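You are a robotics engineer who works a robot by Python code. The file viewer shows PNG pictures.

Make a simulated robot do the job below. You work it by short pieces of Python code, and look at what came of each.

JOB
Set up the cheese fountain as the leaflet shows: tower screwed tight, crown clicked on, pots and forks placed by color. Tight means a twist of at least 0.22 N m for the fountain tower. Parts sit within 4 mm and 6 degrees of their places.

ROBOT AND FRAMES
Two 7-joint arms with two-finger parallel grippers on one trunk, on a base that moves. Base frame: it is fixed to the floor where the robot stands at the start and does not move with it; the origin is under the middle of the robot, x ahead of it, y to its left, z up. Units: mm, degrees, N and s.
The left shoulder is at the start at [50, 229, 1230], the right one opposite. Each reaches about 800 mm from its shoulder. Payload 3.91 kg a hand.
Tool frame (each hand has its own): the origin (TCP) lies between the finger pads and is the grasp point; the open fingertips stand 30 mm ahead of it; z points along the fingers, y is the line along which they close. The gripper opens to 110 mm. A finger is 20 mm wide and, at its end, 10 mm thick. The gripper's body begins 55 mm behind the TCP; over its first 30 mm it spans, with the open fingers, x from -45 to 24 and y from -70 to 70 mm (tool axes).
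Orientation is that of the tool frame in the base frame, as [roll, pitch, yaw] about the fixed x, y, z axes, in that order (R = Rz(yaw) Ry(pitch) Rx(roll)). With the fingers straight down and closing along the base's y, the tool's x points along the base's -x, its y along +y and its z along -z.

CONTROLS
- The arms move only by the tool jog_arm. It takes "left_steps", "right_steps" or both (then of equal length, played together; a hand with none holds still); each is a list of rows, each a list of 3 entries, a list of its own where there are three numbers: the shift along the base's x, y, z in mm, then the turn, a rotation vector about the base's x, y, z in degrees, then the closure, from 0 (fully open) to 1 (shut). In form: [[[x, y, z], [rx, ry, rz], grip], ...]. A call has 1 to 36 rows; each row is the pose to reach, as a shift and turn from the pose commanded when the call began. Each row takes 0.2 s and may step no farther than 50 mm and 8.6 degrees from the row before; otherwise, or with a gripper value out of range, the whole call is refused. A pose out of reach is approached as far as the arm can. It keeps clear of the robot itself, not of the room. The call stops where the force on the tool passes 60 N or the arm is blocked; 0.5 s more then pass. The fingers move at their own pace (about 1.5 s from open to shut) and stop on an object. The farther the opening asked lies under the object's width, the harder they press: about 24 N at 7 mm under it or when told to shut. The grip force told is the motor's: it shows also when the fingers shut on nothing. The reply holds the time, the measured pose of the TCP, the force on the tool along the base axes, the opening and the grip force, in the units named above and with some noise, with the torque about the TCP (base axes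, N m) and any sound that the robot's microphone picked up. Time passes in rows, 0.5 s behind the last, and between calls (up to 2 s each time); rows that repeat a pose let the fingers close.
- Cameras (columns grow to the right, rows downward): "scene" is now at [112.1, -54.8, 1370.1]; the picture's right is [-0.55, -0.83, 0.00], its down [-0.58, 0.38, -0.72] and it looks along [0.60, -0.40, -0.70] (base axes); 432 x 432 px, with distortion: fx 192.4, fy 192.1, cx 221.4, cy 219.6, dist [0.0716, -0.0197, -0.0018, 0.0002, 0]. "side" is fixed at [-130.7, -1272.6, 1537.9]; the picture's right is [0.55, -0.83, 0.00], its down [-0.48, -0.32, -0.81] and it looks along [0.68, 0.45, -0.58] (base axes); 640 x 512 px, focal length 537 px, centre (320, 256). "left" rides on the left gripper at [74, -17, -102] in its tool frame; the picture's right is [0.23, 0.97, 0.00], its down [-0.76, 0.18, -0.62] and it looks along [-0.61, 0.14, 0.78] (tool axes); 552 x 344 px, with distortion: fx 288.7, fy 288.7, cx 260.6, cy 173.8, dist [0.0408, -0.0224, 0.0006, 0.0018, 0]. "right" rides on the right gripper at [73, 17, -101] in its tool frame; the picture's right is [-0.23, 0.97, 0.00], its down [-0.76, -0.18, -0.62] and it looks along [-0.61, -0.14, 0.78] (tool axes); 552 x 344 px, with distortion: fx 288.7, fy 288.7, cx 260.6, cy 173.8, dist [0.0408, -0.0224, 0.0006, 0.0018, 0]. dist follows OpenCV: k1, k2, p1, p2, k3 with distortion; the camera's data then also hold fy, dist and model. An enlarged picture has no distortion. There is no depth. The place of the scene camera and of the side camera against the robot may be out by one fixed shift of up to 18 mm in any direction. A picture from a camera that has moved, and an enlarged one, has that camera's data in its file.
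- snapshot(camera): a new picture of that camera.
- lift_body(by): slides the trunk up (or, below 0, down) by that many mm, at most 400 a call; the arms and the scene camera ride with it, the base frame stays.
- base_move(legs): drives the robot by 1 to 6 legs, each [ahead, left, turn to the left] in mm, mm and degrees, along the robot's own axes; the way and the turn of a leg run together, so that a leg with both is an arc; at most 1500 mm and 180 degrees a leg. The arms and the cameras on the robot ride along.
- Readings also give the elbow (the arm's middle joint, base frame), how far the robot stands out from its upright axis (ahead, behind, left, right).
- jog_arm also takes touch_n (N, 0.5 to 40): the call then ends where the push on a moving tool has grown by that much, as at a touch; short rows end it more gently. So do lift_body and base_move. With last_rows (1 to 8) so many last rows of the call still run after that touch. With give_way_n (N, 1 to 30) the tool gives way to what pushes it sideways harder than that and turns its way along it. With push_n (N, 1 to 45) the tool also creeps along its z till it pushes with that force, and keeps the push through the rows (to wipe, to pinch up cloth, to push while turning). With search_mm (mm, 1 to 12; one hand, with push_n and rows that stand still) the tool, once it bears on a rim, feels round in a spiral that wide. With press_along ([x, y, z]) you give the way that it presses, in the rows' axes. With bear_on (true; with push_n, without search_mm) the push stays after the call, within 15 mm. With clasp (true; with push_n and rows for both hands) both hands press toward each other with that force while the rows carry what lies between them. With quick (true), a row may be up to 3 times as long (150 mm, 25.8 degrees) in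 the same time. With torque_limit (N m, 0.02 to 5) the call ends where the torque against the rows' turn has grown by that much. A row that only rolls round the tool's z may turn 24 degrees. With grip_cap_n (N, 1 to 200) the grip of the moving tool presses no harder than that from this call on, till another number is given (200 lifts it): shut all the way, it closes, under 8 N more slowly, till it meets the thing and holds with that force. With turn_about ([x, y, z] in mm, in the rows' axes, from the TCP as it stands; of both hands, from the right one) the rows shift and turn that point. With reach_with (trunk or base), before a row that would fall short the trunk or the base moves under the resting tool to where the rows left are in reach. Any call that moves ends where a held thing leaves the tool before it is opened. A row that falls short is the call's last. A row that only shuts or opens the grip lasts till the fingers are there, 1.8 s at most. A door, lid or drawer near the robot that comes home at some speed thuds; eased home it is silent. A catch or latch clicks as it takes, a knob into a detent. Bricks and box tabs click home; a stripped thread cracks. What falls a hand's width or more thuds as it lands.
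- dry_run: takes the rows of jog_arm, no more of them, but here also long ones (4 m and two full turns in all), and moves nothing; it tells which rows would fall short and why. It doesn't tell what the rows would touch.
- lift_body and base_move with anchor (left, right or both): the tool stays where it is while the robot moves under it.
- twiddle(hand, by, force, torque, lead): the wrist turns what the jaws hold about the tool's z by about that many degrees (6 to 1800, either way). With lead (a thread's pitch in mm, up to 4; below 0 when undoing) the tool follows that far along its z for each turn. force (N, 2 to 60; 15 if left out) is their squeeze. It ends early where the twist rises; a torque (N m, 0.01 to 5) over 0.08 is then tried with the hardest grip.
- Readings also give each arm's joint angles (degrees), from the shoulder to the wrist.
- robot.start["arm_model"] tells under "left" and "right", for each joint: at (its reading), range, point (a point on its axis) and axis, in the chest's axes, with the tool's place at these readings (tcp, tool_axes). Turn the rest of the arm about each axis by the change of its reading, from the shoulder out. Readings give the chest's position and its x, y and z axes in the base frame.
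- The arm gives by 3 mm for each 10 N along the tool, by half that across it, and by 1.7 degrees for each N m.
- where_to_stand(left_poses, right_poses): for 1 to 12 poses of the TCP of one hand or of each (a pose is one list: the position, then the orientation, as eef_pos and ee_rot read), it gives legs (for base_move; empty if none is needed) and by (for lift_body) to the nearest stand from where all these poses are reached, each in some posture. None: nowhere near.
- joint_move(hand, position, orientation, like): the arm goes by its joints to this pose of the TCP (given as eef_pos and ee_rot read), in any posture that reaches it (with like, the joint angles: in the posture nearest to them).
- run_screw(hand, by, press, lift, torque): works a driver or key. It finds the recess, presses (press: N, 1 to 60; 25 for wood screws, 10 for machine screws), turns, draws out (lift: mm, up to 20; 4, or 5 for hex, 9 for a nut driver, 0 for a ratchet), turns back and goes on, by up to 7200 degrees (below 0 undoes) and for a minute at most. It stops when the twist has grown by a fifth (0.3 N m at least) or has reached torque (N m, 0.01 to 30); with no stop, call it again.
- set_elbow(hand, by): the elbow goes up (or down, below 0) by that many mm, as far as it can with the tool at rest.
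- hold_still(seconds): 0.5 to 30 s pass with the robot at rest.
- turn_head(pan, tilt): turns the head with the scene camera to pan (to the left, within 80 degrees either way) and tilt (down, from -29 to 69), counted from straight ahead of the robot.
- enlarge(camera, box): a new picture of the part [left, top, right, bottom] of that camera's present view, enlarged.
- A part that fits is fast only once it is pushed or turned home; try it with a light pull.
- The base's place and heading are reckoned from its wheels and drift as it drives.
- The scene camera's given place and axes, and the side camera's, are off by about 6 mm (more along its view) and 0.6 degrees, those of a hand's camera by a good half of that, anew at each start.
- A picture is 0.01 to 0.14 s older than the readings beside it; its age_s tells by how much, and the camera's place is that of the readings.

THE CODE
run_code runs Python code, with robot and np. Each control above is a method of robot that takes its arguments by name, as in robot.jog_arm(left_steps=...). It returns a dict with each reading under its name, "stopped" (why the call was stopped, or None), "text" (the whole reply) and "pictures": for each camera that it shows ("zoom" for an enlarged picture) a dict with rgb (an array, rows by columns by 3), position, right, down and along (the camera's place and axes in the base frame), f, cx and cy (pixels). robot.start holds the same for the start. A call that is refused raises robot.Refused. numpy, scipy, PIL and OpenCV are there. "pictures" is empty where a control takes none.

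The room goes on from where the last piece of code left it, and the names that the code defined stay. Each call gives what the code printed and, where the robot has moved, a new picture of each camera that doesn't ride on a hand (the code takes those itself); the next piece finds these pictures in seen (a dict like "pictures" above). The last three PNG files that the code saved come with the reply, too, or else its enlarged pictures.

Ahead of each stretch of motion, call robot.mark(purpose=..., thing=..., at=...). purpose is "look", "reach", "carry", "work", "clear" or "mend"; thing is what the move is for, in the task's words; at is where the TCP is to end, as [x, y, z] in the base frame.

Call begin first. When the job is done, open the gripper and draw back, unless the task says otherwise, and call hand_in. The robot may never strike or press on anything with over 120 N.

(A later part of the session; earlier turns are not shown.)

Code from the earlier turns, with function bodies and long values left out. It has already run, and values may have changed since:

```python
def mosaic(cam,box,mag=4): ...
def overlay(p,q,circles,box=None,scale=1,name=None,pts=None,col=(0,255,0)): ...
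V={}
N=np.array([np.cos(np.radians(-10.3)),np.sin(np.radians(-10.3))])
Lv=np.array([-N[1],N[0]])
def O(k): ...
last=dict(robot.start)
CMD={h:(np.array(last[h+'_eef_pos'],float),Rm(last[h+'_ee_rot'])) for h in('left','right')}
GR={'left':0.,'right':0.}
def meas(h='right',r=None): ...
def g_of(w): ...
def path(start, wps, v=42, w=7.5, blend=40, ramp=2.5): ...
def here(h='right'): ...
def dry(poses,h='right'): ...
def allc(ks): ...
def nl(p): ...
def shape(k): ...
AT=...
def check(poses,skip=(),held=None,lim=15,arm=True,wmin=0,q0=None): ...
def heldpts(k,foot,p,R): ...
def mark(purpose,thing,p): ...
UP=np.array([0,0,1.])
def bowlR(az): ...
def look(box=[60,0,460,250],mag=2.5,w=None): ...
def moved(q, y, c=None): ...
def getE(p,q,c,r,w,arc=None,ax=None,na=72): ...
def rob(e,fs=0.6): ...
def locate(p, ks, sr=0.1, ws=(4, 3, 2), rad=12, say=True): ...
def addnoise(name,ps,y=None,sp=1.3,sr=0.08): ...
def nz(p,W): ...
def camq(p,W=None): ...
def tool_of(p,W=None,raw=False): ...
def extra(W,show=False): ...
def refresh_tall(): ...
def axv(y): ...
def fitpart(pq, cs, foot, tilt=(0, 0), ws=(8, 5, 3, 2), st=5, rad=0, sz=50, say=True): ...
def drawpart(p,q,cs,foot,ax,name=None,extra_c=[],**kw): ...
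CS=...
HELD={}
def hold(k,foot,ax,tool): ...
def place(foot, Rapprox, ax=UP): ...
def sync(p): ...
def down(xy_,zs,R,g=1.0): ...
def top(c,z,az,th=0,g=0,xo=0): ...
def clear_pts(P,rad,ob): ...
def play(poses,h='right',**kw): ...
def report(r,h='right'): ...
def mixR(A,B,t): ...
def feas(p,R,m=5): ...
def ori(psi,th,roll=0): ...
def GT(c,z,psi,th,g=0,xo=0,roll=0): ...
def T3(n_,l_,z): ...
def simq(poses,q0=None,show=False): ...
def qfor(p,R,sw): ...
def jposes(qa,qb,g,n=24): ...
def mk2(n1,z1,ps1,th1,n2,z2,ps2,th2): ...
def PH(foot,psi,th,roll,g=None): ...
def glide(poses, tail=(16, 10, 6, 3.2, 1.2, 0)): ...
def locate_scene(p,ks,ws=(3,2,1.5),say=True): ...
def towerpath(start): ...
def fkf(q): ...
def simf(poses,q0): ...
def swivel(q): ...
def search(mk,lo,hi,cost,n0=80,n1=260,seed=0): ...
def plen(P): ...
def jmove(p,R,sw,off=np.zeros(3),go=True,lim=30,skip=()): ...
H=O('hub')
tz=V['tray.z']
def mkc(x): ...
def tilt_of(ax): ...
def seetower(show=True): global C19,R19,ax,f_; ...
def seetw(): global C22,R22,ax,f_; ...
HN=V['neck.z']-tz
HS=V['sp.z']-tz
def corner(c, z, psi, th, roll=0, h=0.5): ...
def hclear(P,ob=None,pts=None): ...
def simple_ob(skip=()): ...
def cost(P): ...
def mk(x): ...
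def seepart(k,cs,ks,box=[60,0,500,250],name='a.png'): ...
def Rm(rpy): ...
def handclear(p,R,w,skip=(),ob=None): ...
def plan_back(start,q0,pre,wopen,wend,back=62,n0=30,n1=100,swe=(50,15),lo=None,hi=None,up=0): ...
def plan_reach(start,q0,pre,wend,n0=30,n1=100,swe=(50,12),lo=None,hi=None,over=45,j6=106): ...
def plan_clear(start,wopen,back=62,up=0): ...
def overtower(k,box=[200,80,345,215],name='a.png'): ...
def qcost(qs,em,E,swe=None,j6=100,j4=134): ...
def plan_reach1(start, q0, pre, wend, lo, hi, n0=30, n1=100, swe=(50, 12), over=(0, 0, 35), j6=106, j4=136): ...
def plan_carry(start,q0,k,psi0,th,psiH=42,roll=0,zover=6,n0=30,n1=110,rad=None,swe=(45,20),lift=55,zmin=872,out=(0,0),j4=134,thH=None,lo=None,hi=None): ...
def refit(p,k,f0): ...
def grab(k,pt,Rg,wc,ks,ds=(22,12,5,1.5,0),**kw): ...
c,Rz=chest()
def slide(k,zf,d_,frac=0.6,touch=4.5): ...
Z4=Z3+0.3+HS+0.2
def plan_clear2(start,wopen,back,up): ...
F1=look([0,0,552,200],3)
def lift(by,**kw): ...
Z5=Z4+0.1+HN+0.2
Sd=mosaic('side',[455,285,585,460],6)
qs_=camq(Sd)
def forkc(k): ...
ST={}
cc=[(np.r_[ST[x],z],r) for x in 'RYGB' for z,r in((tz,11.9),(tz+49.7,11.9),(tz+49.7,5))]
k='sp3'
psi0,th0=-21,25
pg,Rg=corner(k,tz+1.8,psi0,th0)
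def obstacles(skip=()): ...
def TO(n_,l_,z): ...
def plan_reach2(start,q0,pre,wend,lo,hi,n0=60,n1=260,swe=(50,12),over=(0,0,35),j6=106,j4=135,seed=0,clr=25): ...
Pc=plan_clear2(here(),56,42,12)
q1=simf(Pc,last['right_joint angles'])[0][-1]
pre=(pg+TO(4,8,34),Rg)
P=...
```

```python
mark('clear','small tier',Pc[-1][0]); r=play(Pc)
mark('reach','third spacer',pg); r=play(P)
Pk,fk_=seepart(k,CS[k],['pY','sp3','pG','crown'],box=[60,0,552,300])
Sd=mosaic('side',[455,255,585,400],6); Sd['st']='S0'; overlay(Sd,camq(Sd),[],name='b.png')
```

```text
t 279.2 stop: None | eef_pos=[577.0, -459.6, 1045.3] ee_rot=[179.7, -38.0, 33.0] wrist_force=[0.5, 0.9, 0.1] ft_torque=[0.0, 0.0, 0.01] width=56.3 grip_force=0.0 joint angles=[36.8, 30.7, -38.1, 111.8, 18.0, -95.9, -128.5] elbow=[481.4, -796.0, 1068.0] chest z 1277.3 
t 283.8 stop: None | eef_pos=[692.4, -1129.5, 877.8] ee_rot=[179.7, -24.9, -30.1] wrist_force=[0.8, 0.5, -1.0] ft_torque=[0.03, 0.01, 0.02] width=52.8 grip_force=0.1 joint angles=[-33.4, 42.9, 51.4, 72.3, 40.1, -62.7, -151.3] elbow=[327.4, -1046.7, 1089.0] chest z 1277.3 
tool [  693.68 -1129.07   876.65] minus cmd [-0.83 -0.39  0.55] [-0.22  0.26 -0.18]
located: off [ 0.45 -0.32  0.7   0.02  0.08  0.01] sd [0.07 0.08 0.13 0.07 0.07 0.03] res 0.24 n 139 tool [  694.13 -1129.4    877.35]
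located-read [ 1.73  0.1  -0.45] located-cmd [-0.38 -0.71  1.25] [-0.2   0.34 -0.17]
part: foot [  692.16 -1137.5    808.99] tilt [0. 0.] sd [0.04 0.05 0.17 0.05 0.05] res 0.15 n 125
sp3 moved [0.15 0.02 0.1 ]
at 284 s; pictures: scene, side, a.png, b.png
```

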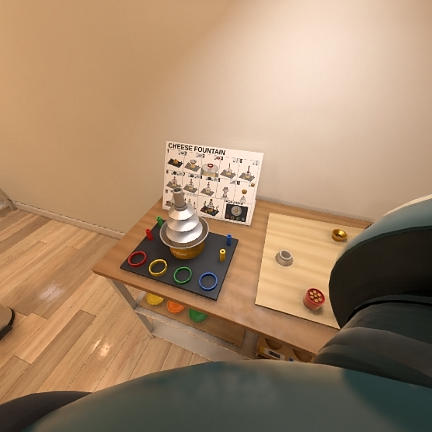

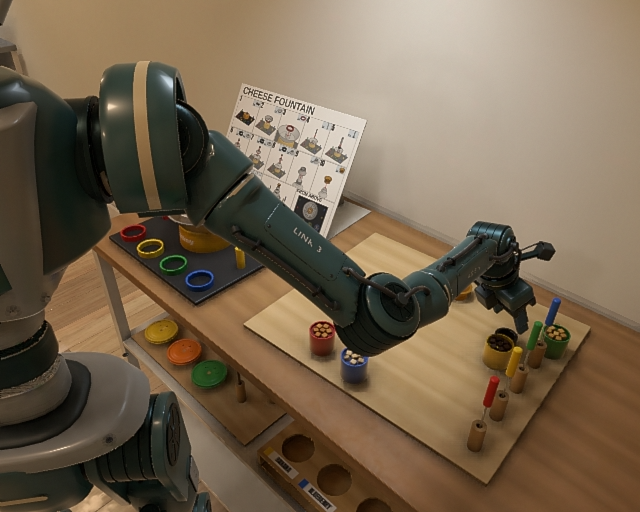

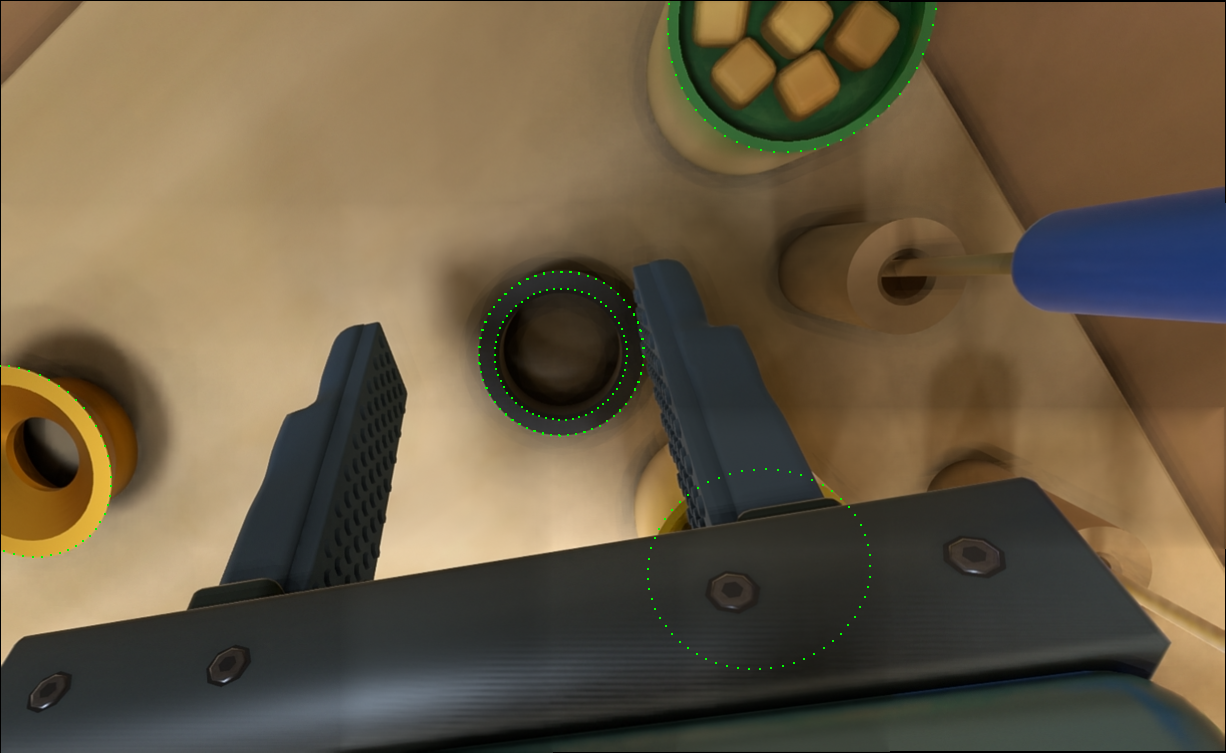

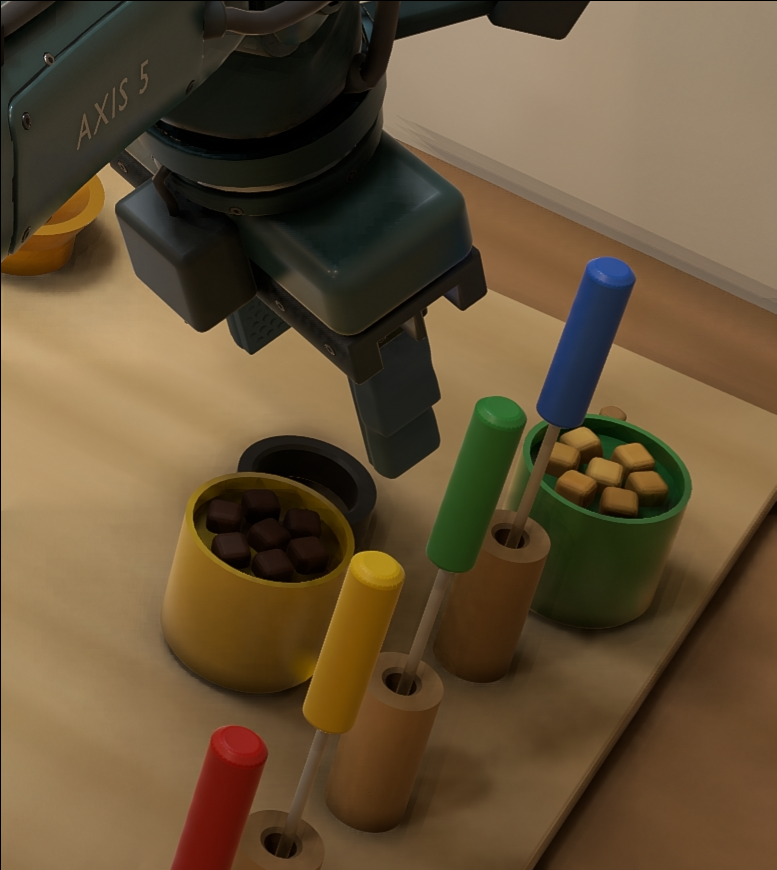

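```python
F2=Pk
def grab(k,pt,Rg,wc,ks,ds=(22,12,5,1.5,0),box=[60,0,500,300],**kw):
    g0=GR['right']; P=[(pt+(UP*d if np.ndim(d)==0 else TO(*d)),Rg,g0) for d in ds]+[(pt,Rg,g_of(wc))]
    check(P,skip=(k,),wmin=wc+10,lim=12)
    r=play(P,**kw)
    p=look(box); locate(p,ks,0.08,rad=10); print('located-cmd',p['tool'][0]-CMD['right'][0])
    f,ax=refit(p,k,AT[k]); print(k,'moved',f-AT[k]); return p,f,ax
Pg,f,ax=grab(k,pg+[0.3,0.4,-0.4],Rg,32,['pG','crown'],ds=((3,5.5,29),(1.5,2,21),(0.3,0.3,12),5,1.5,0),box=[60,0,552,300])
F3=Pg
hold(k,f,UP,Pg['tool']); print(HELD['foot'])
P,qe=plan_carry(here(),last['right_joint angles'],k,psi0,th0,psiH=46,zmin=930,swe=(45,6),j4=135,lift=62,out=(5,22),lo=[700,-850,930,-20,660,10],hi=[860,-560,1060,60,740,58])
check(P,held=HELD['pts'],wmin=42); dry(P)
Pd=down(H,np.linspace(V['tw.z']+6,Z5,15),P[-1][1],GR['right']); check(Pd,q0=qe,wmin=42)
```

```text
clear: fing-table 1.4@0.71, fing-pY 6.8@0.71, rail-fB 9.9@0.29
joints end [ -30.   42.   48.   65.   40.  -57. -155.] min [ -32.   42.   48.   65.   40.  -61. -155.] max [ -30.   43.   50.   70.   41.  -57. -153.] err 0.2
t 285.8 stop: None | eef_pos=[691.1, -1135.6, 841.7] ee_rot=[179.7, -24.9, -30.0] wrist_force=[0.4, -0.4, 1.0] ft_torque=[0.0, -0.01, -0.02] width=40.9 grip_force=22.6 joint angles=[-30.7, 42.3, 47.9, 65.8, 40.0, -56.9, -153.6] elbow=[337.1, -1042.1, 1082.3] chest z 1277.3 
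tool [  691.57 -1136.65   840.92] minus cmd [ 1.96 -1.09 -0.79] [-0.26  0.18 -0.24]
located: off [-0.53  0.4   1.06 -0.    0.   -0.  ] sd [0.14 0.15 0.54 0.08 0.08 0.08] res 0.13 n 30 tool [  691.05 -1136.25   841.97]
located-cmd [ 1.43 -0.69  0.27]
part: foot [  692.61 -1137.36   809.05] tilt [-0.19 -0.15] sd [0.17 0.17 0.29 0.7  0.77] res 0.14 n 107
sp3 moved [0.59 0.16 0.17]
[-12.17  -0.02  30.65]
search 18.9 [ 804. -759.  966.   -6.  718.   58.]
carry 25 [  57.   28.  -38.   93.   38. -104. -139.] sw 46.0 [ -36.   28.  -38.   67.   37. -106. -154.] [  57.   65.   52.  122.   52.  -58. -127.] 2.2
clear: held-table 8.2@0.0, held-tower 9.5@0.99, fing-table 9.6@0.0, rail-fB 10.0@0.0, fing-pY 10.3@0.0, fing-tower 10.8@0.99
joints end [  56.   28.  -38.   93.   38. -104. -139.] min [ -36.   28.  -38.   67.   37. -106. -154.] max [  57.   65.   52.  122.   51.  -58. -127.] err 0.2
25 rows: every row is in reach
clear: fing-small 2.1@0.93, fing-tower 6.0@0.93
joints end [  50.   29.  -40.   92.   35.  -96. -138.] min [  50.   28.  -40.   92.   35. -104. -139.] max [  57.   29.  -38.   93.   38.  -96. -138.] err 0.2
at 286 s; pictures: scene, side, b.png
```

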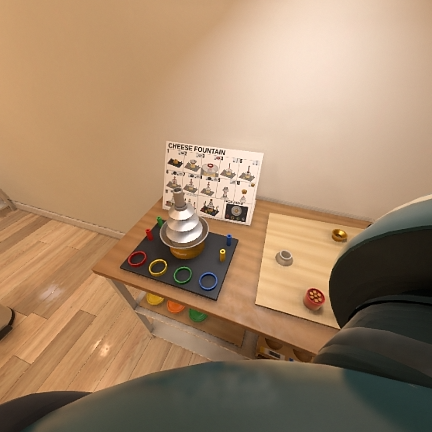

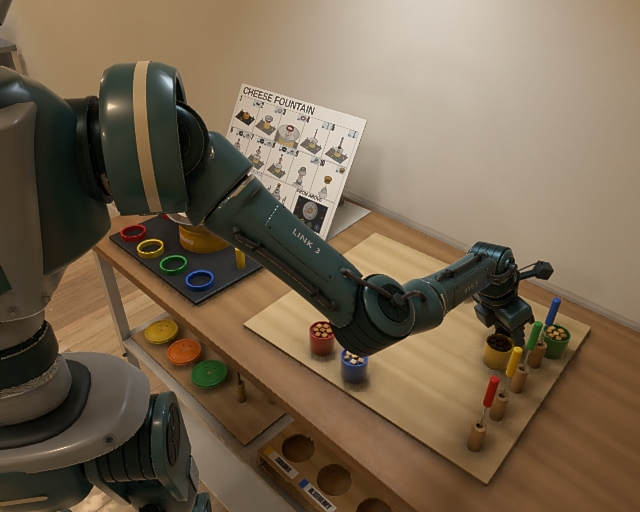

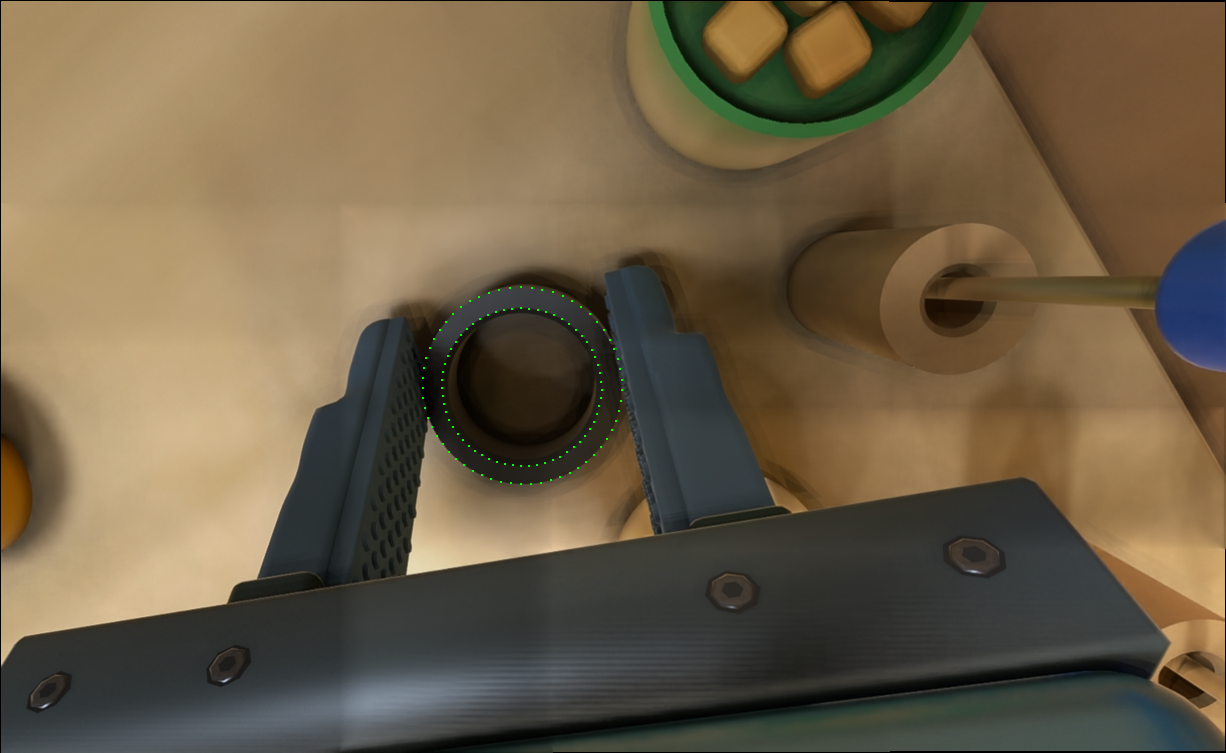

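```python
mark('carry','third spacer',place([*H,Z5],P[-1][1])[0]); r=play(P); d_=overtower(k)
```

```text
t 291.1 stop: None | eef_pos=[616.1, -433.2, 1112.4] ee_rot=[179.6, -24.9, 37.4] wrist_force=[1.0, 0.3, -0.3] ft_torque=[0.01, -0.04, -0.02] width=40.9 grip_force=21.9 joint angles=[60.6, 31.9, -45.1, 93.7, 44.0, -101.0, -134.3] elbow=[531.0, -750.6, 1155.4] chest z 1277.1 
tool [ 617.68 -433.2  1113.44] minus cmd [-0.6  -0.65  2.88] [-0.12  0.05  0.06]
part: foot [ 619.26 -432.23 1080.46] tilt [-0.11 -0.05] sd [0.14 0.14 0.19 0.66 0.54] res 0.3 n 106
inliers 117 part-tower [-0.8  -1.42  7.6 ] cmd part-tower [0. 0. 6.] slip [-0.01  0.02 -0.06] read-cmd [-2.18 -0.65  1.83]
at 291 s; pictures: scene, side, a.png
```

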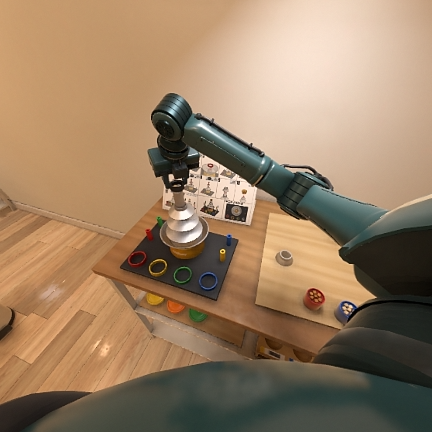

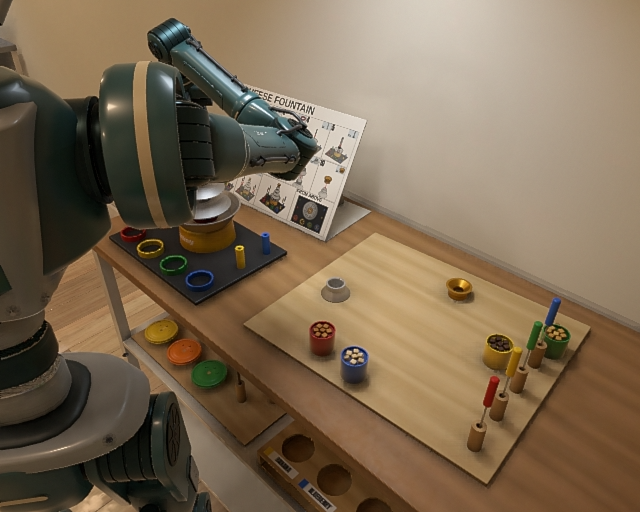

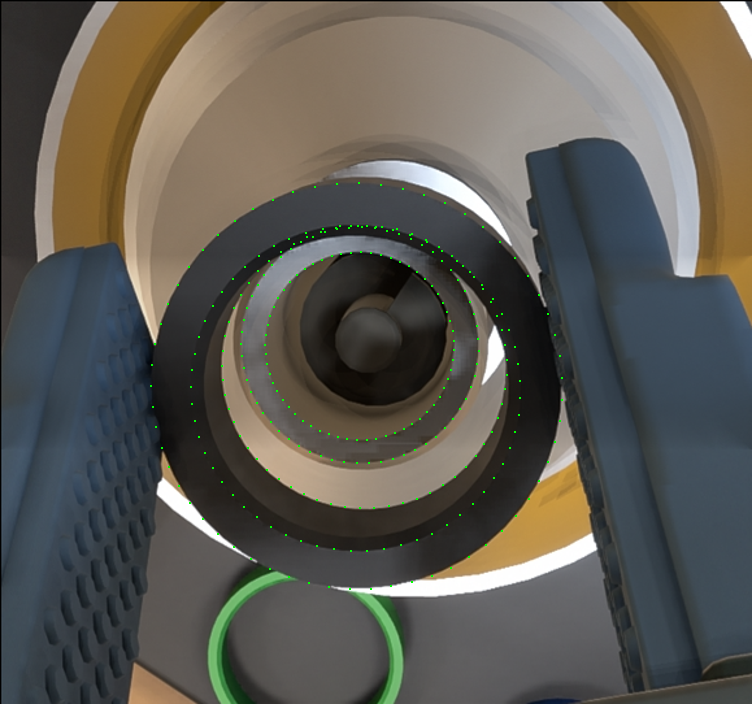

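```python
off=np.array([-0.6,-0.6,0.8]); CMD['right']=(CMD['right'][0]+off,CMD['right'][1])
Pq=slide(k,Z5,d_-off,frac=0.5)
```

```text
t 292.8 stop: stopped in row 5 (right hand): the force on the tool changed by as much as was asked; the commanded pose now lies on the row's line, as far along as the tool got | eef_pos=[619.5, -432.5, 1102.7] ee_rot=[179.6, -24.9, 37.4] wrist_force=[-0.9, 0.0, 0.1] ft_torque=[-0.03, 0.01, 0.03] width=40.9 grip_force=22.1 joint angles=[59.7, 32.0, -45.6, 93.0, 43.4, -99.5, -134.5] elbow=[534.1, -754.6, 1152.7] chest z 1277.1 
  off by [ 1.17 -0.16 57.66] 0.2
foot read [ 621.1  -431.53 1069.78] want 1015.6192723435416
tool [ 620.22 -431.93 1101.81] minus cmd [ 0.72  0.57 -0.89] [ 0.05 -0.04 -0.07]
located: off [-0.59 -0.52  0.54 -0.04  0.03 -0.  ] sd [0.24 0.26 0.2  0.06 0.05 0.03] res 0.17 n 378 tool [ 619.62 -432.45 1102.35]
foot seen [ 621.23 -431.48 1069.43] [ 619.9  -431.54]
seen-line [ 1.25 -0.31 -0.17]
at 293 s; pictures: scene, side, a.png
```

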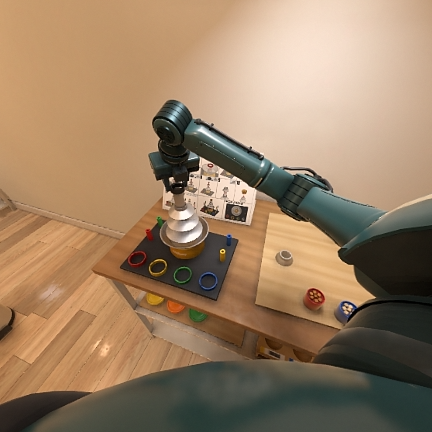

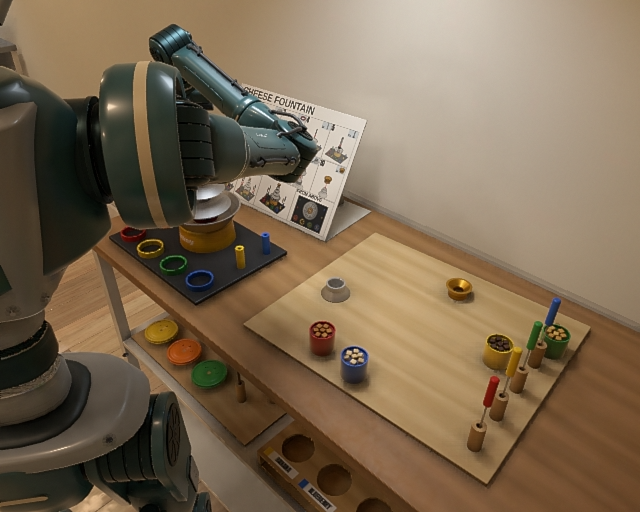

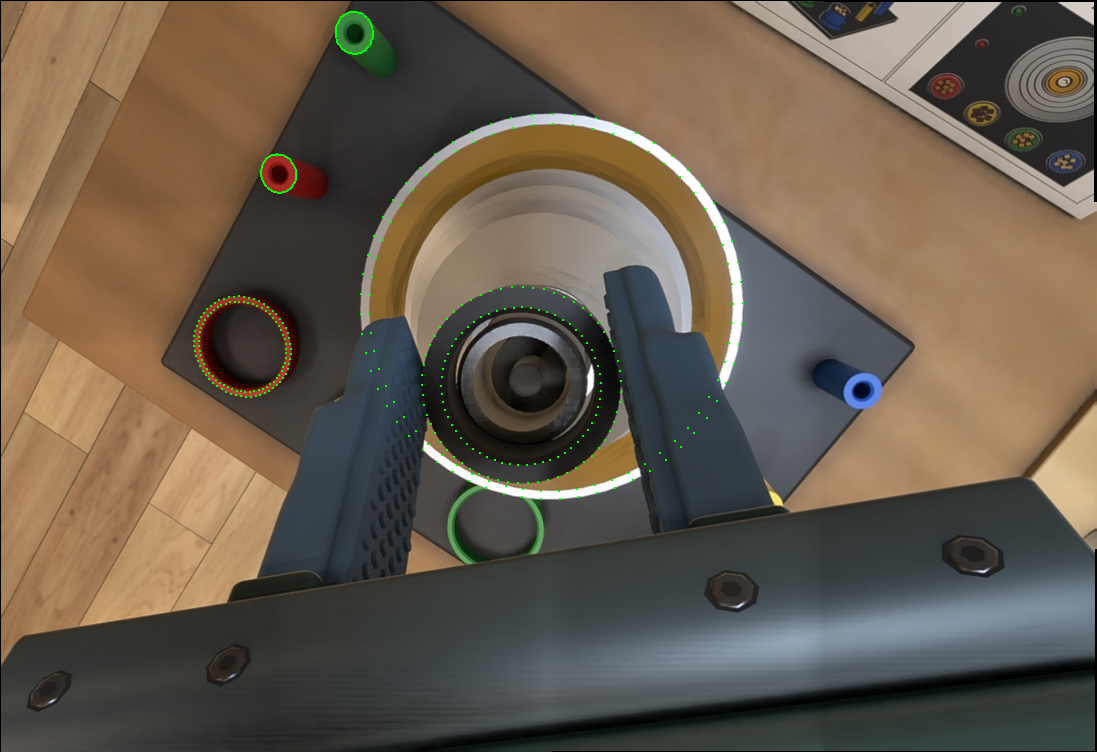

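```python
d_=overtower(k)
```

```text
tool [ 620.22 -431.93 1101.81] minus cmd [ 1.84  0.22 -0.72] [-0.03 -0.01  0.12]
part: foot [ 621.78 -430.88 1068.88] tilt [0.05 0.17] sd [0.14 0.13 0.19 0.64 0.53] res 0.27 n 109
inliers 133 part-tower [ 1.13  0.02 -2.93] cmd part-tower [ 0.1   0.4  -2.04] slip [-0.07  0.05 -0.01] read-cmd [ 1.12 -0.35  0.17]
at 293 s; pictures: a.png
```

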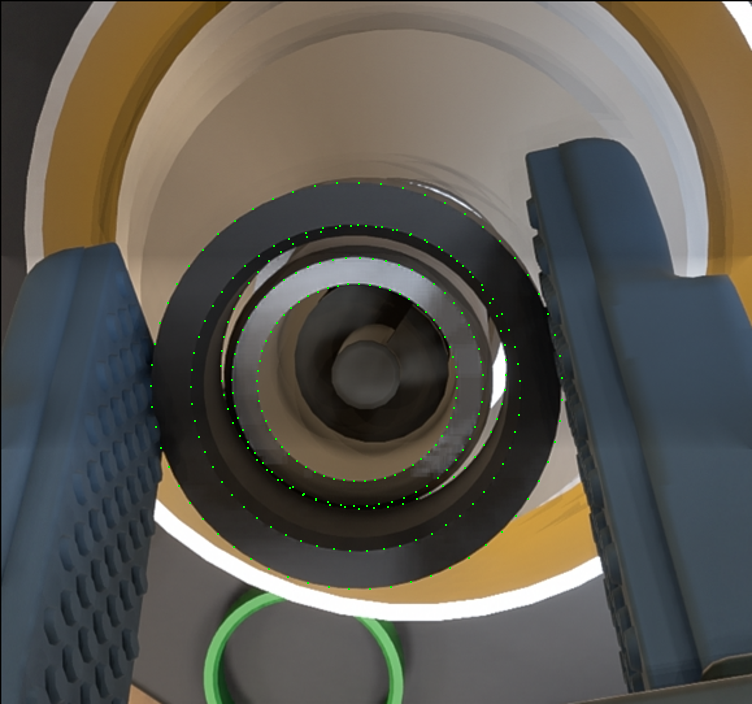

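```python
def slide2(k,zf,shift,touch=4.5):
    # go on from where a slide stopped; shift = seen offset of the part from the axis
    CMD['right']=(place(np.r_[H+shift[:2],V['tw.z']+shift[2]],CMD['right'][1])[0],CMD['right'][1])
    z0=V['tw.z']+shift[2]; Rc=CMD['right'][1]; g=GR['right']; n=max(2,int((z0-zf-12)/12))
    zs=[z0-0.5,z0-3]+list(np.linspace(z0-10,zf+6,n))+[zf+3,zf+1,zf-1,zf-3.5]
    Pd=[(*place([*H,z],Rc),g) for z in zs]
    r=play(Pd,touch_n=touch)
    t,R=meas(); print('foot read',t+R@HELD['foot'],'want',zf)
    p=look([60,0,500,300]); locate(p,['b2','hR','rR','hG'],0.08,rad=10); t,R=p['tool']; print('foot seen',t+R@HELD['foot'],H)
    z=(t[2]+meas()[0][2])/2; CMD['right']=(np.r_[Pd[-1][0][:2],z],Pd[-1][1]); print('seen-line',t-CMD['right'][0])
    drawpart(p,p['q'],CS[k],t+R@HELD['foot'],R@HELD['ax'],'a.png',allc(['b2','hG','hR','rR']))
    return p
Pq=slide2(k,Z5,np.array([1.2,0.1,-2.5]))
```

```text
t 294.4 stop: stopped in row 4 (right hand): the force on the tool changed by as much as was asked; the commanded pose now lies on the row's line, as far along as the tool got | eef_pos=[618.1, -430.8, 1089.9] ee_rot=[179.6, -24.9, 37.4] wrist_force=[0.2, -0.8, 0.0] ft_torque=[0.03, -0.02, 0.0] width=40.9 grip_force=21.9 joint angles=[58.5, 32.1, -46.2, 93.0, 42.8, -98.1, -134.1] elbow=[528.7, -754.4, 1146.4] chest z 1277.1 
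  off by [-0.18  1.75 44.86] 0.2
foot read [ 619.7  -429.83 1056.98] want 1015.6192723435416
tool [ 618.77 -430.88 1090.82] minus cmd [ 0.67 -0.08  0.92] [-0.02 -0.02 -0.06]
located: off [-0.16 -0.66 -0.77 -0.02  0.04 -0.01] sd [0.23 0.24 0.19 0.05 0.05 0.03] res 0.17 n 369 tool [ 618.62 -431.54 1090.05]
foot seen [ 620.21 -430.59 1057.13] [ 619.9  -431.54]
seen-line [0.34 1.01 0.08]
at 294 s; pictures: scene, side, a.png
```

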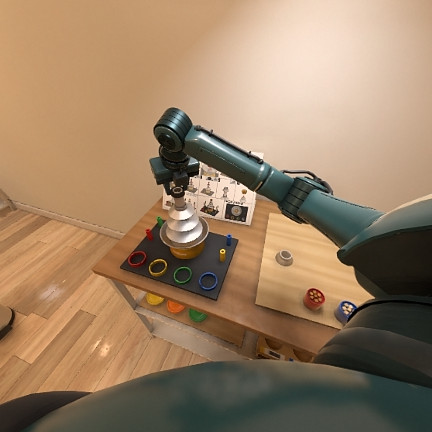

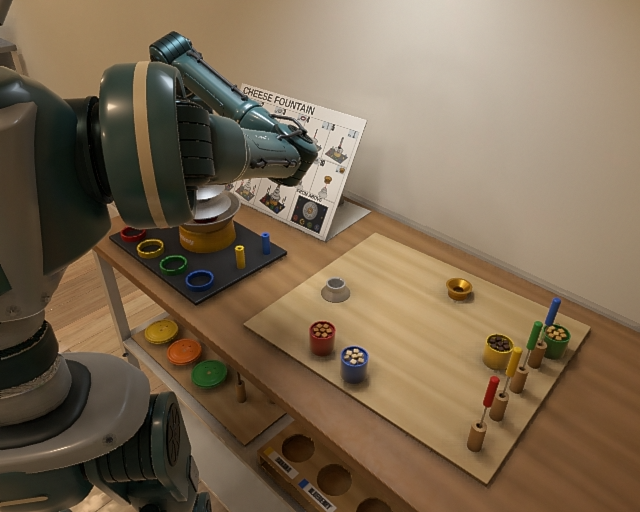

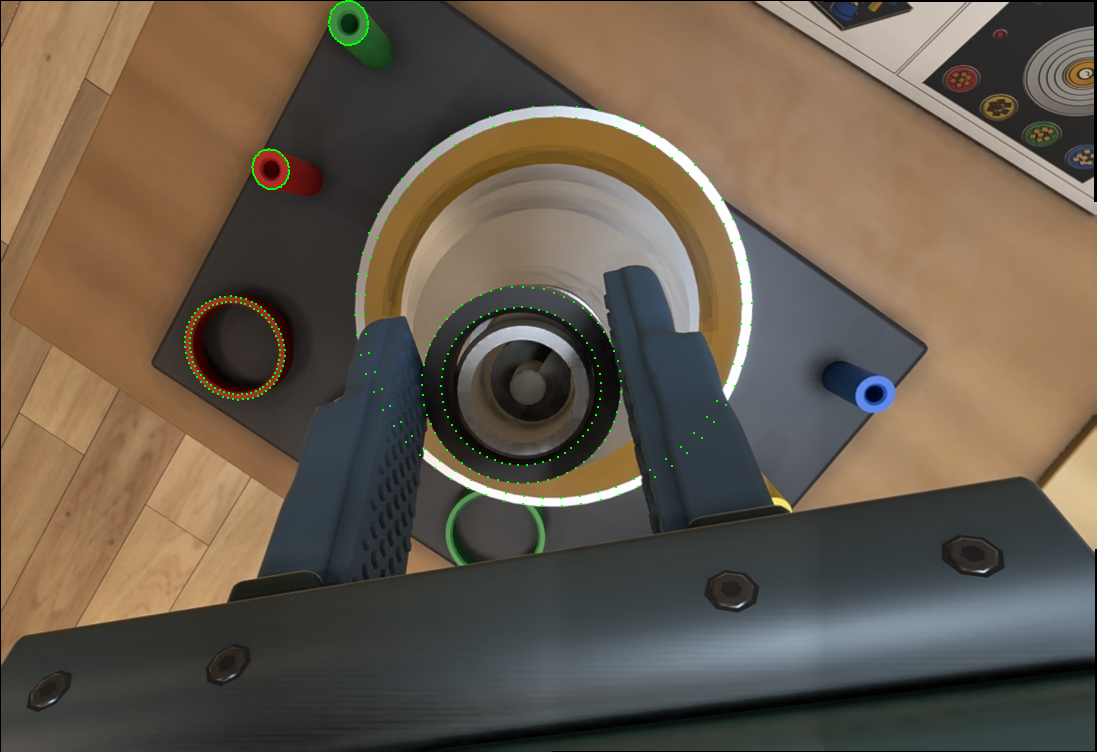

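```python
d_=overtower(k)
```

```text
tool [ 618.77 -430.88 1090.82] minus cmd [0.49 1.67 0.85] [-0.1   0.01  0.12]
part: foot [ 620.32 -429.9  1057.86] tilt [-0.13  0.21] sd [0.13 0.13 0.18 0.62 0.52] res 0.24 n 121
inliers 131 part-tower [  0.13   0.78 -15.2 ] cmd part-tower [  0.     0.   -14.59] slip [-0.07  0.02 -0.04] read-cmd [-0.18  1.75 -0.08]
at 294 s; pictures: a.png
```

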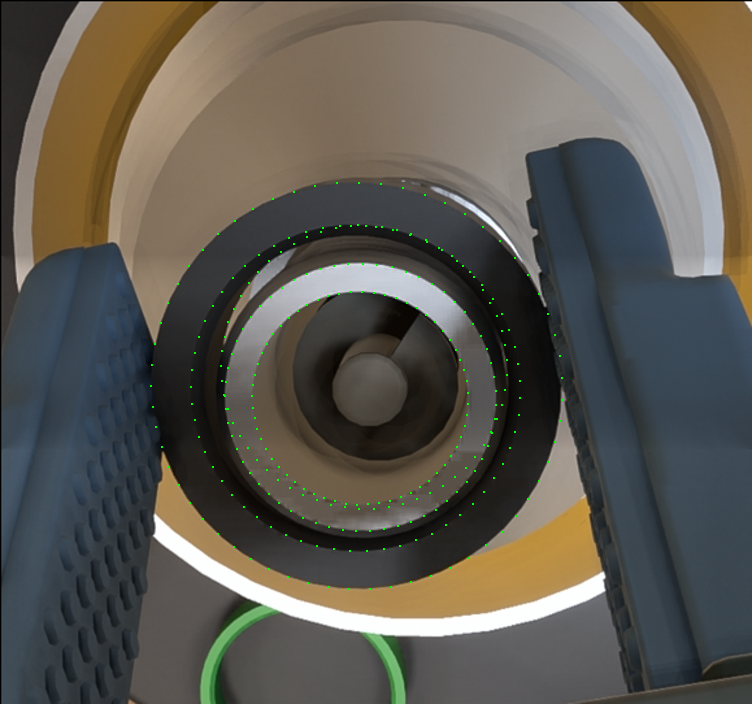

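```python
Pq=slide2(k,Z5,np.array([0.2,1.2,-14.7]),touch=6)
```

```text
t 297.1 stop: None | eef_pos=[618.2, -433.6, 1049.8] ee_rot=[179.8, -25.2, 37.2] wrist_force=[0.1, 1.5, 3.3] ft_torque=[0.08, -0.05, 0.01] width=40.9 grip_force=22.4 joint angles=[54.1, 32.9, -47.7, 92.8, 40.4, -92.7, -133.5] elbow=[522.4, -767.3, 1131.4] chest z 1277.2 
foot read [ 619.88 -432.44 1016.89] want 1015.6192723435416
tool [ 618.61 -433.91 1048.41] minus cmd [ 0.33 -1.36  3.37] [ 0.26 -0.19  0.12]
located: off [-0.53  0.31  0.3  -0.07  0.09  0.04] sd [0.19 0.19 0.17 0.05 0.06 0.03] res 0.17 n 334 tool [ 618.07 -433.59 1048.72]
foot seen [ 619.75 -432.47 1015.8 ] [ 619.9  -431.54]
seen-line [-0.2  -1.05 -0.54]
at 297 s; pictures: scene, side, a.png
```

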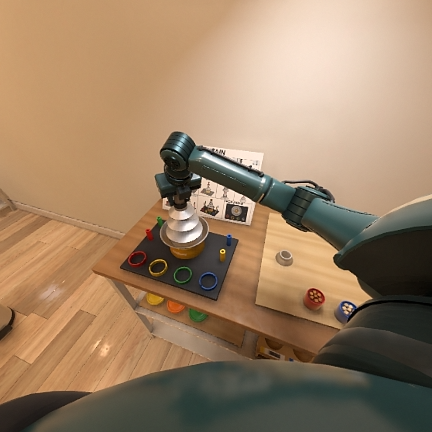

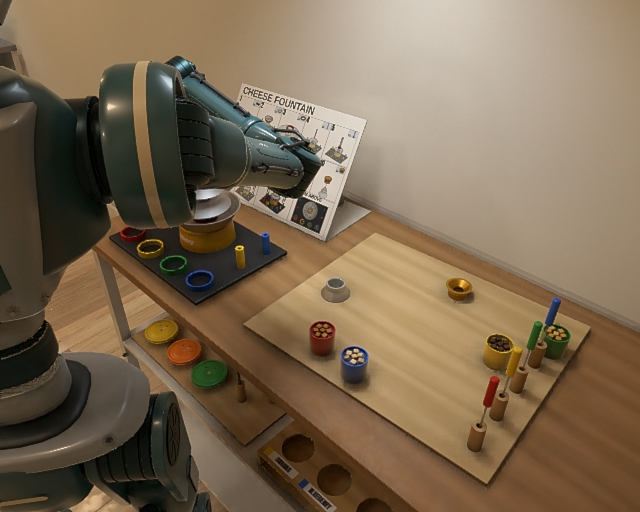

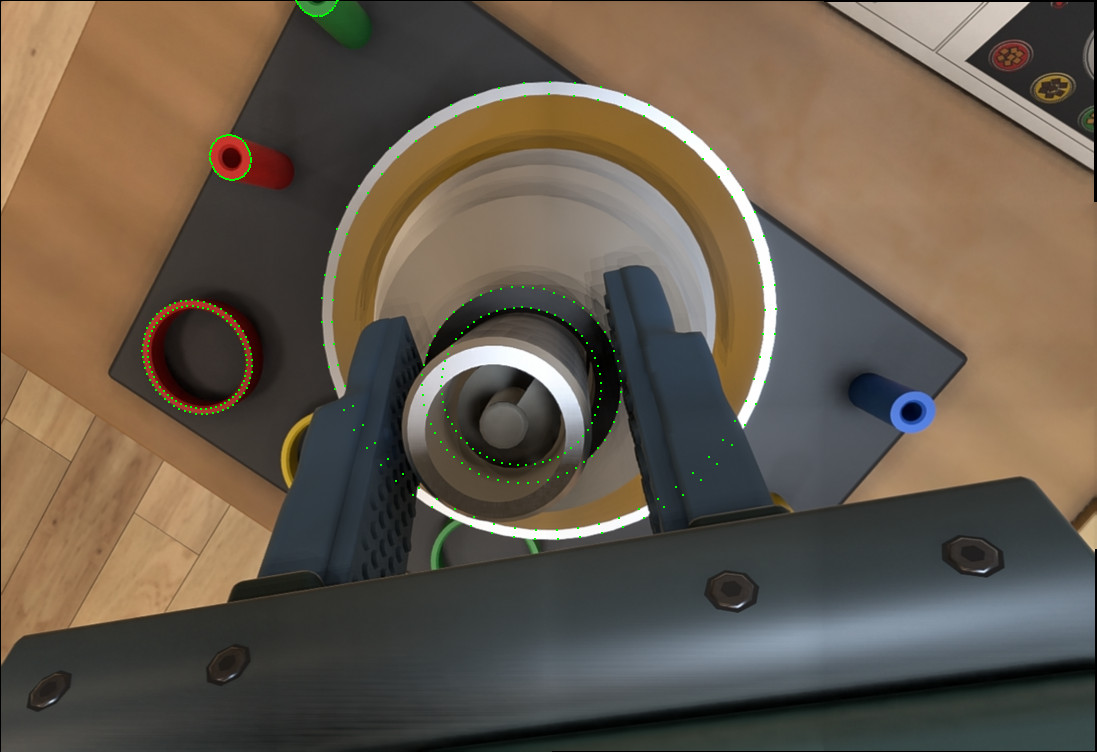

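```python
CMD['right']=(CMD['right'][0]+[-0.2,-1.0,-1.2],CMD['right'][1])
AT['sp3']=np.array([*H,Z5+0.2]); Z6=Z5+0.2+HS+0.2
k='cap'
for psi in(-30,-15,0,15,30): p,R=corner(k,V['neck.z']-9.6,psi,38); print(psi,handclear(p,R,54,(k,)),feas(p,R))
psi0,th0=5,38
pg,Rg=corner(k,V['neck.z']-9.6,psi0,th0)
Pc=plan_clear2(here(),56,44,14); q1=simf(Pc,last['right_joint angles'])[0][-1]; print(q1,swivel(q1))
P,qe=plan_reach2(Pc[-1],q1,(pg+UP*26,Rg),56,[620,-560,950,0,25,700,-700,900,-10,25],[780,-440,1100,60,55,820,-560,1020,45,50],n0=40,n1=180,swe=(50,12),over=(0,0,30))
check(Pc+P); t_=dry(Pc+P)
```

```text
-30 [('pR', (66.4, 'rail')), ('hB', (117.3, 'rail'))] d 397 sw -20..130 at 50: [-12.  36.  -4. 106.  -4. -93. -85.] ez 1027
-15 [('pR', (58.3, 'rail')), ('pB', (125.9, 'rail'))] d 380 sw -20..130 at 50: [-19.  34.   2. 111.  -5. -82. -99.] ez 1028
0 [('pR', (50.7, 'bump')), ('pB', (116.6, 'rail'))] d 369 sw -5..130 at 50: [ -26.   30.   10.  113.   -2.  -69. -117.] ez 1029
15 [('pR', (51.3, 'bump')), ('pB', (106.7, 'bump'))] d 367 sw -15..130 at 50: [ -30.   27.   17.  114.    7.  -58. -139.] ez 1030
30 [('pR', (57.6, 'bump')), ('pB', (101.9, 'bump'))] d 374 sw -20..130 at 50: [ -31.   24.   24.  112.   23.  -52. -165.] ez 1029
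[  51.51   36.48  -46.53  104.14   41.78  -98.14 -128.48] 55.81280724614314
search 49.4 [ 780. -440. 1071.   60.   37.  820. -560.  900.   45.   50.]
reach 20 [-29.  71. -12. 118.   9. -65. -79.] sw 99.0 [ -34.   38.  -46.  105.    8.  -97. -150.] [ 51.  78.  -7. 122.  52. -36. -76.] 1.6
clear: fing-tower 5.4@0.19, fing-sp3 6.5@0.0, fing-small 7.5@0.0
joints end [-29.  71. -12. 118.   9. -65. -79.] min [ -35.   33.  -48.   92.    8.  -98. -150.] max [ 54.  77.  -6. 122.  52. -36. -76.] err 0.2
25 rows: every row is in reach
at 297 s; pictures: scene, side
```

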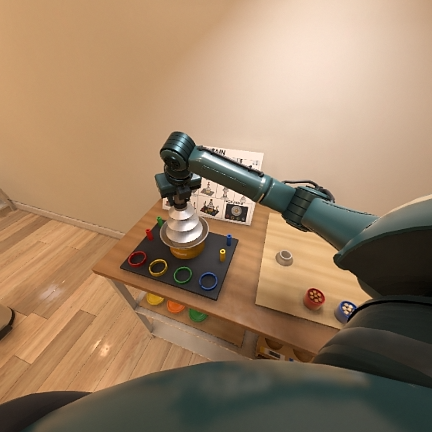

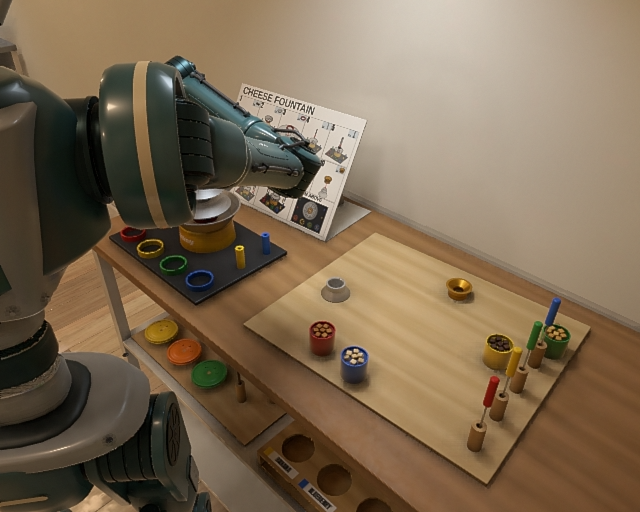

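```python
Pc=plan_clear2(here(),56,50,10); q1=simf(Pc,last['right_joint angles'])[0][-1]
q1b=qfor(Pc[-1][0],Pc[-1][1],30); de=(Rz@fkf(q1b)[2][3]-Rz@fkf(q1)[2][3])[2]; print(q1b.round(),de)
psi0,th0=-5,38
pg,Rg=corner(k,V['neck.z']-9.6,psi0,th0)
P,qe=plan_reach2(Pc[-1],q1b,(pg+UP*26,Rg),56,[620,-560,950,0,25,680,-700,900,-10,25],[760,-440,1070,50,45,800,-560,1020,35,45],n0=40,n1=180,swe=(50,12),over=(0,0,30))
check(Pc); check(P,q0=q1b,lim=25)
```

```text
[  37.   20.  -24.  105.   22. -109. -146.] -70.38279126790047
search 13.2 [ 723. -440. 1027.   47.   45.  740. -658.  900.   -2.   39.]
reach 16 [ -23.   27.   12.  117.   -3.  -77. -118.] sw 43.0 [ -23.   21.  -23.  107.   -3. -108. -149.] [  36.   36.   13.  123.   21.  -77. -118.] 1.7
clear: fing-sp3 6.5@0.0, fing-small 7.5@0.0, fing-tower 12.6@0.0
joints end [  51.   37.  -47.  106.   42.  -98. -128.] min [  51.   33.  -48.   92.   41.  -98. -134.] max [  54.   37.  -47.  106.   42.  -93. -128.] err 0.1
clear: fing-sp3 11.3@0.05, fing-small 17.0@0.08, fing-tower 17.4@0.05, fing-cap 18.5@0.97
joints end [ -23.   27.   12.  117.   -3.  -77. -118.] min [ -23.   21.  -23.  107.   -3. -108. -149.] max [  36.   36.   13.  123.   21.  -77. -118.] err 0.2
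at 297 s; pictures: none, as the robot has not moved
```

```python
q1b=qfor(Pc[-1][0],Pc[-1][1],35); de=(Rz@fkf(q1b)[2][3]-Rz@fkf(q1)[2][3])[2]; print(q1b.round(),de)
P,qe=plan_reach2(Pc[-1],q1b,(pg+UP*26,Rg),56,[640,-560,980,10,28,700,-680,900,-10,30],[705,-465,1050,45,45,780,-580,1000,25,45],n0=30,n1=120,swe=(48,10),over=(0,0,30))
check(P,q0=q1b,lim=25)
mark('clear','third spacer',Pc[-1][0]); r=play(Pc)
mark('reach','smallest cone',pg)
r=robot.set_elbow(hand='right',by=-65); report(r)
q1=np.array(last['right_joint angles']); qs,em,E=simf(P,q1); print(swivel(q1),qs.min(0).round(),qs.max(0).round(),em, meas()[0]-CMD['right'][0])
if qs[:,1].max()<62 and qs[:,5].min()>-111.5 and np.linalg.norm(meas()[0]-CMD['right'][0])<4 and 'every row' in dry(P):
    r=play(P)
    Pk,fk_=seepart(k,CS[k],['cap','crown','pR','pY'],box=[60,0,552,300])
```

```text
[  39.   24.  -28.  105.   26. -108. -142.] -59.65044364842865
search 10.0 [ 687. -465.  991.   41.   45.  712. -587.  974.   16.   42.]
reach 15 [ -25.   38.    6.  117.    1.  -78. -106.] sw 57.0 [ -25.   25.  -27.  107.    1. -106. -142.] [  37.   45.    8.  129.   25.  -78. -106.] 2.1
clear: fing-cap 18.5@0.98, fing-sp3 18.8@0.02, fing-small 19.7@0.15, fing-tower 24.9@0.02
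joints end [ -25.   38.    6.  117.    1.  -78. -106.] min [ -25.   25.  -27.  107.    1. -106. -142.] max [  37.   44.    8.  130.   25.  -78. -106.] err 0.2
t 298.8 stop: None | eef_pos=[578.6, -462.8, 1056.3] ee_rot=[179.3, -25.1, 37.4] wrist_force=[0.2, -0.1, 0.4] ft_torque=[0.01, 0.0, -0.03] width=55.9 grip_force=0.0 joint angles=[50.7, 36.8, -47.3, 105.7, 41.2, -98.2, -127.2] elbow=[524.7, -789.6, 1125.4] chest z 1277.1 
t 299.8 stop: None | eef_pos=[577.8, -464.1, 1058.1] ee_rot=[179.4, -24.9, 37.4] wrist_force=[0.2, 0.3, -0.1] ft_torque=[-0.03, -0.01, -0.02] width=55.9 grip_force=0.1 joint angles=[38.8, 23.2, -27.4, 105.7, 25.1, -108.1, -142.4] elbow=[470.4, -759.9, 1059.9] chest z 1275.5 
34.39463564640426 [ -25.   25.  -27.  107.    0. -107. -142.] [  37.   44.    9.  130.   25.  -78. -107.] 2.1038859050836534 [-0.01 -0.91  0.04]
15 rows: every row is in reach
t 303.0 stop: None | eef_pos=[615.0, -794.1, 880.7] ee_rot=[179.5, -38.0, -14.0] wrist_force=[0.4, -0.2, 0.3] ft_torque=[-0.03, 0.0, 0.01] width=55.9 grip_force=0.1 joint angles=[-25.3, 43.4, 2.2, 116.8, 2.2, -78.2, -99.9] elbow=[344.4, -1017.9, 1064.2] chest z 1276.7 
tool [ 616.08 -794.62  880.22] minus cmd [ 0.69  0.63 -2.58] [-0.36  0.15 -0.22]
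located: off [ 0.2  -0.42  0.17 -0.01 -0.01 -0.  ] sd [0.08 0.08 0.26 0.08 0.07 0.08] res 0.1 n 105 tool [ 616.28 -795.04  880.39]
located-read [ 1.28 -0.94 -0.31] located-cmd [ 0.89  0.21 -2.42] [-0.37  0.15 -0.22]
part: foot [ 625.18 -797.69  808.84] tilt [0. 0.] sd [0.04 0.04 0.15 0.05 0.05] res 0.16 n 177
cap moved [-0.   -0.01 -0.05]
at 303 s; pictures: scene, side, a.png
```

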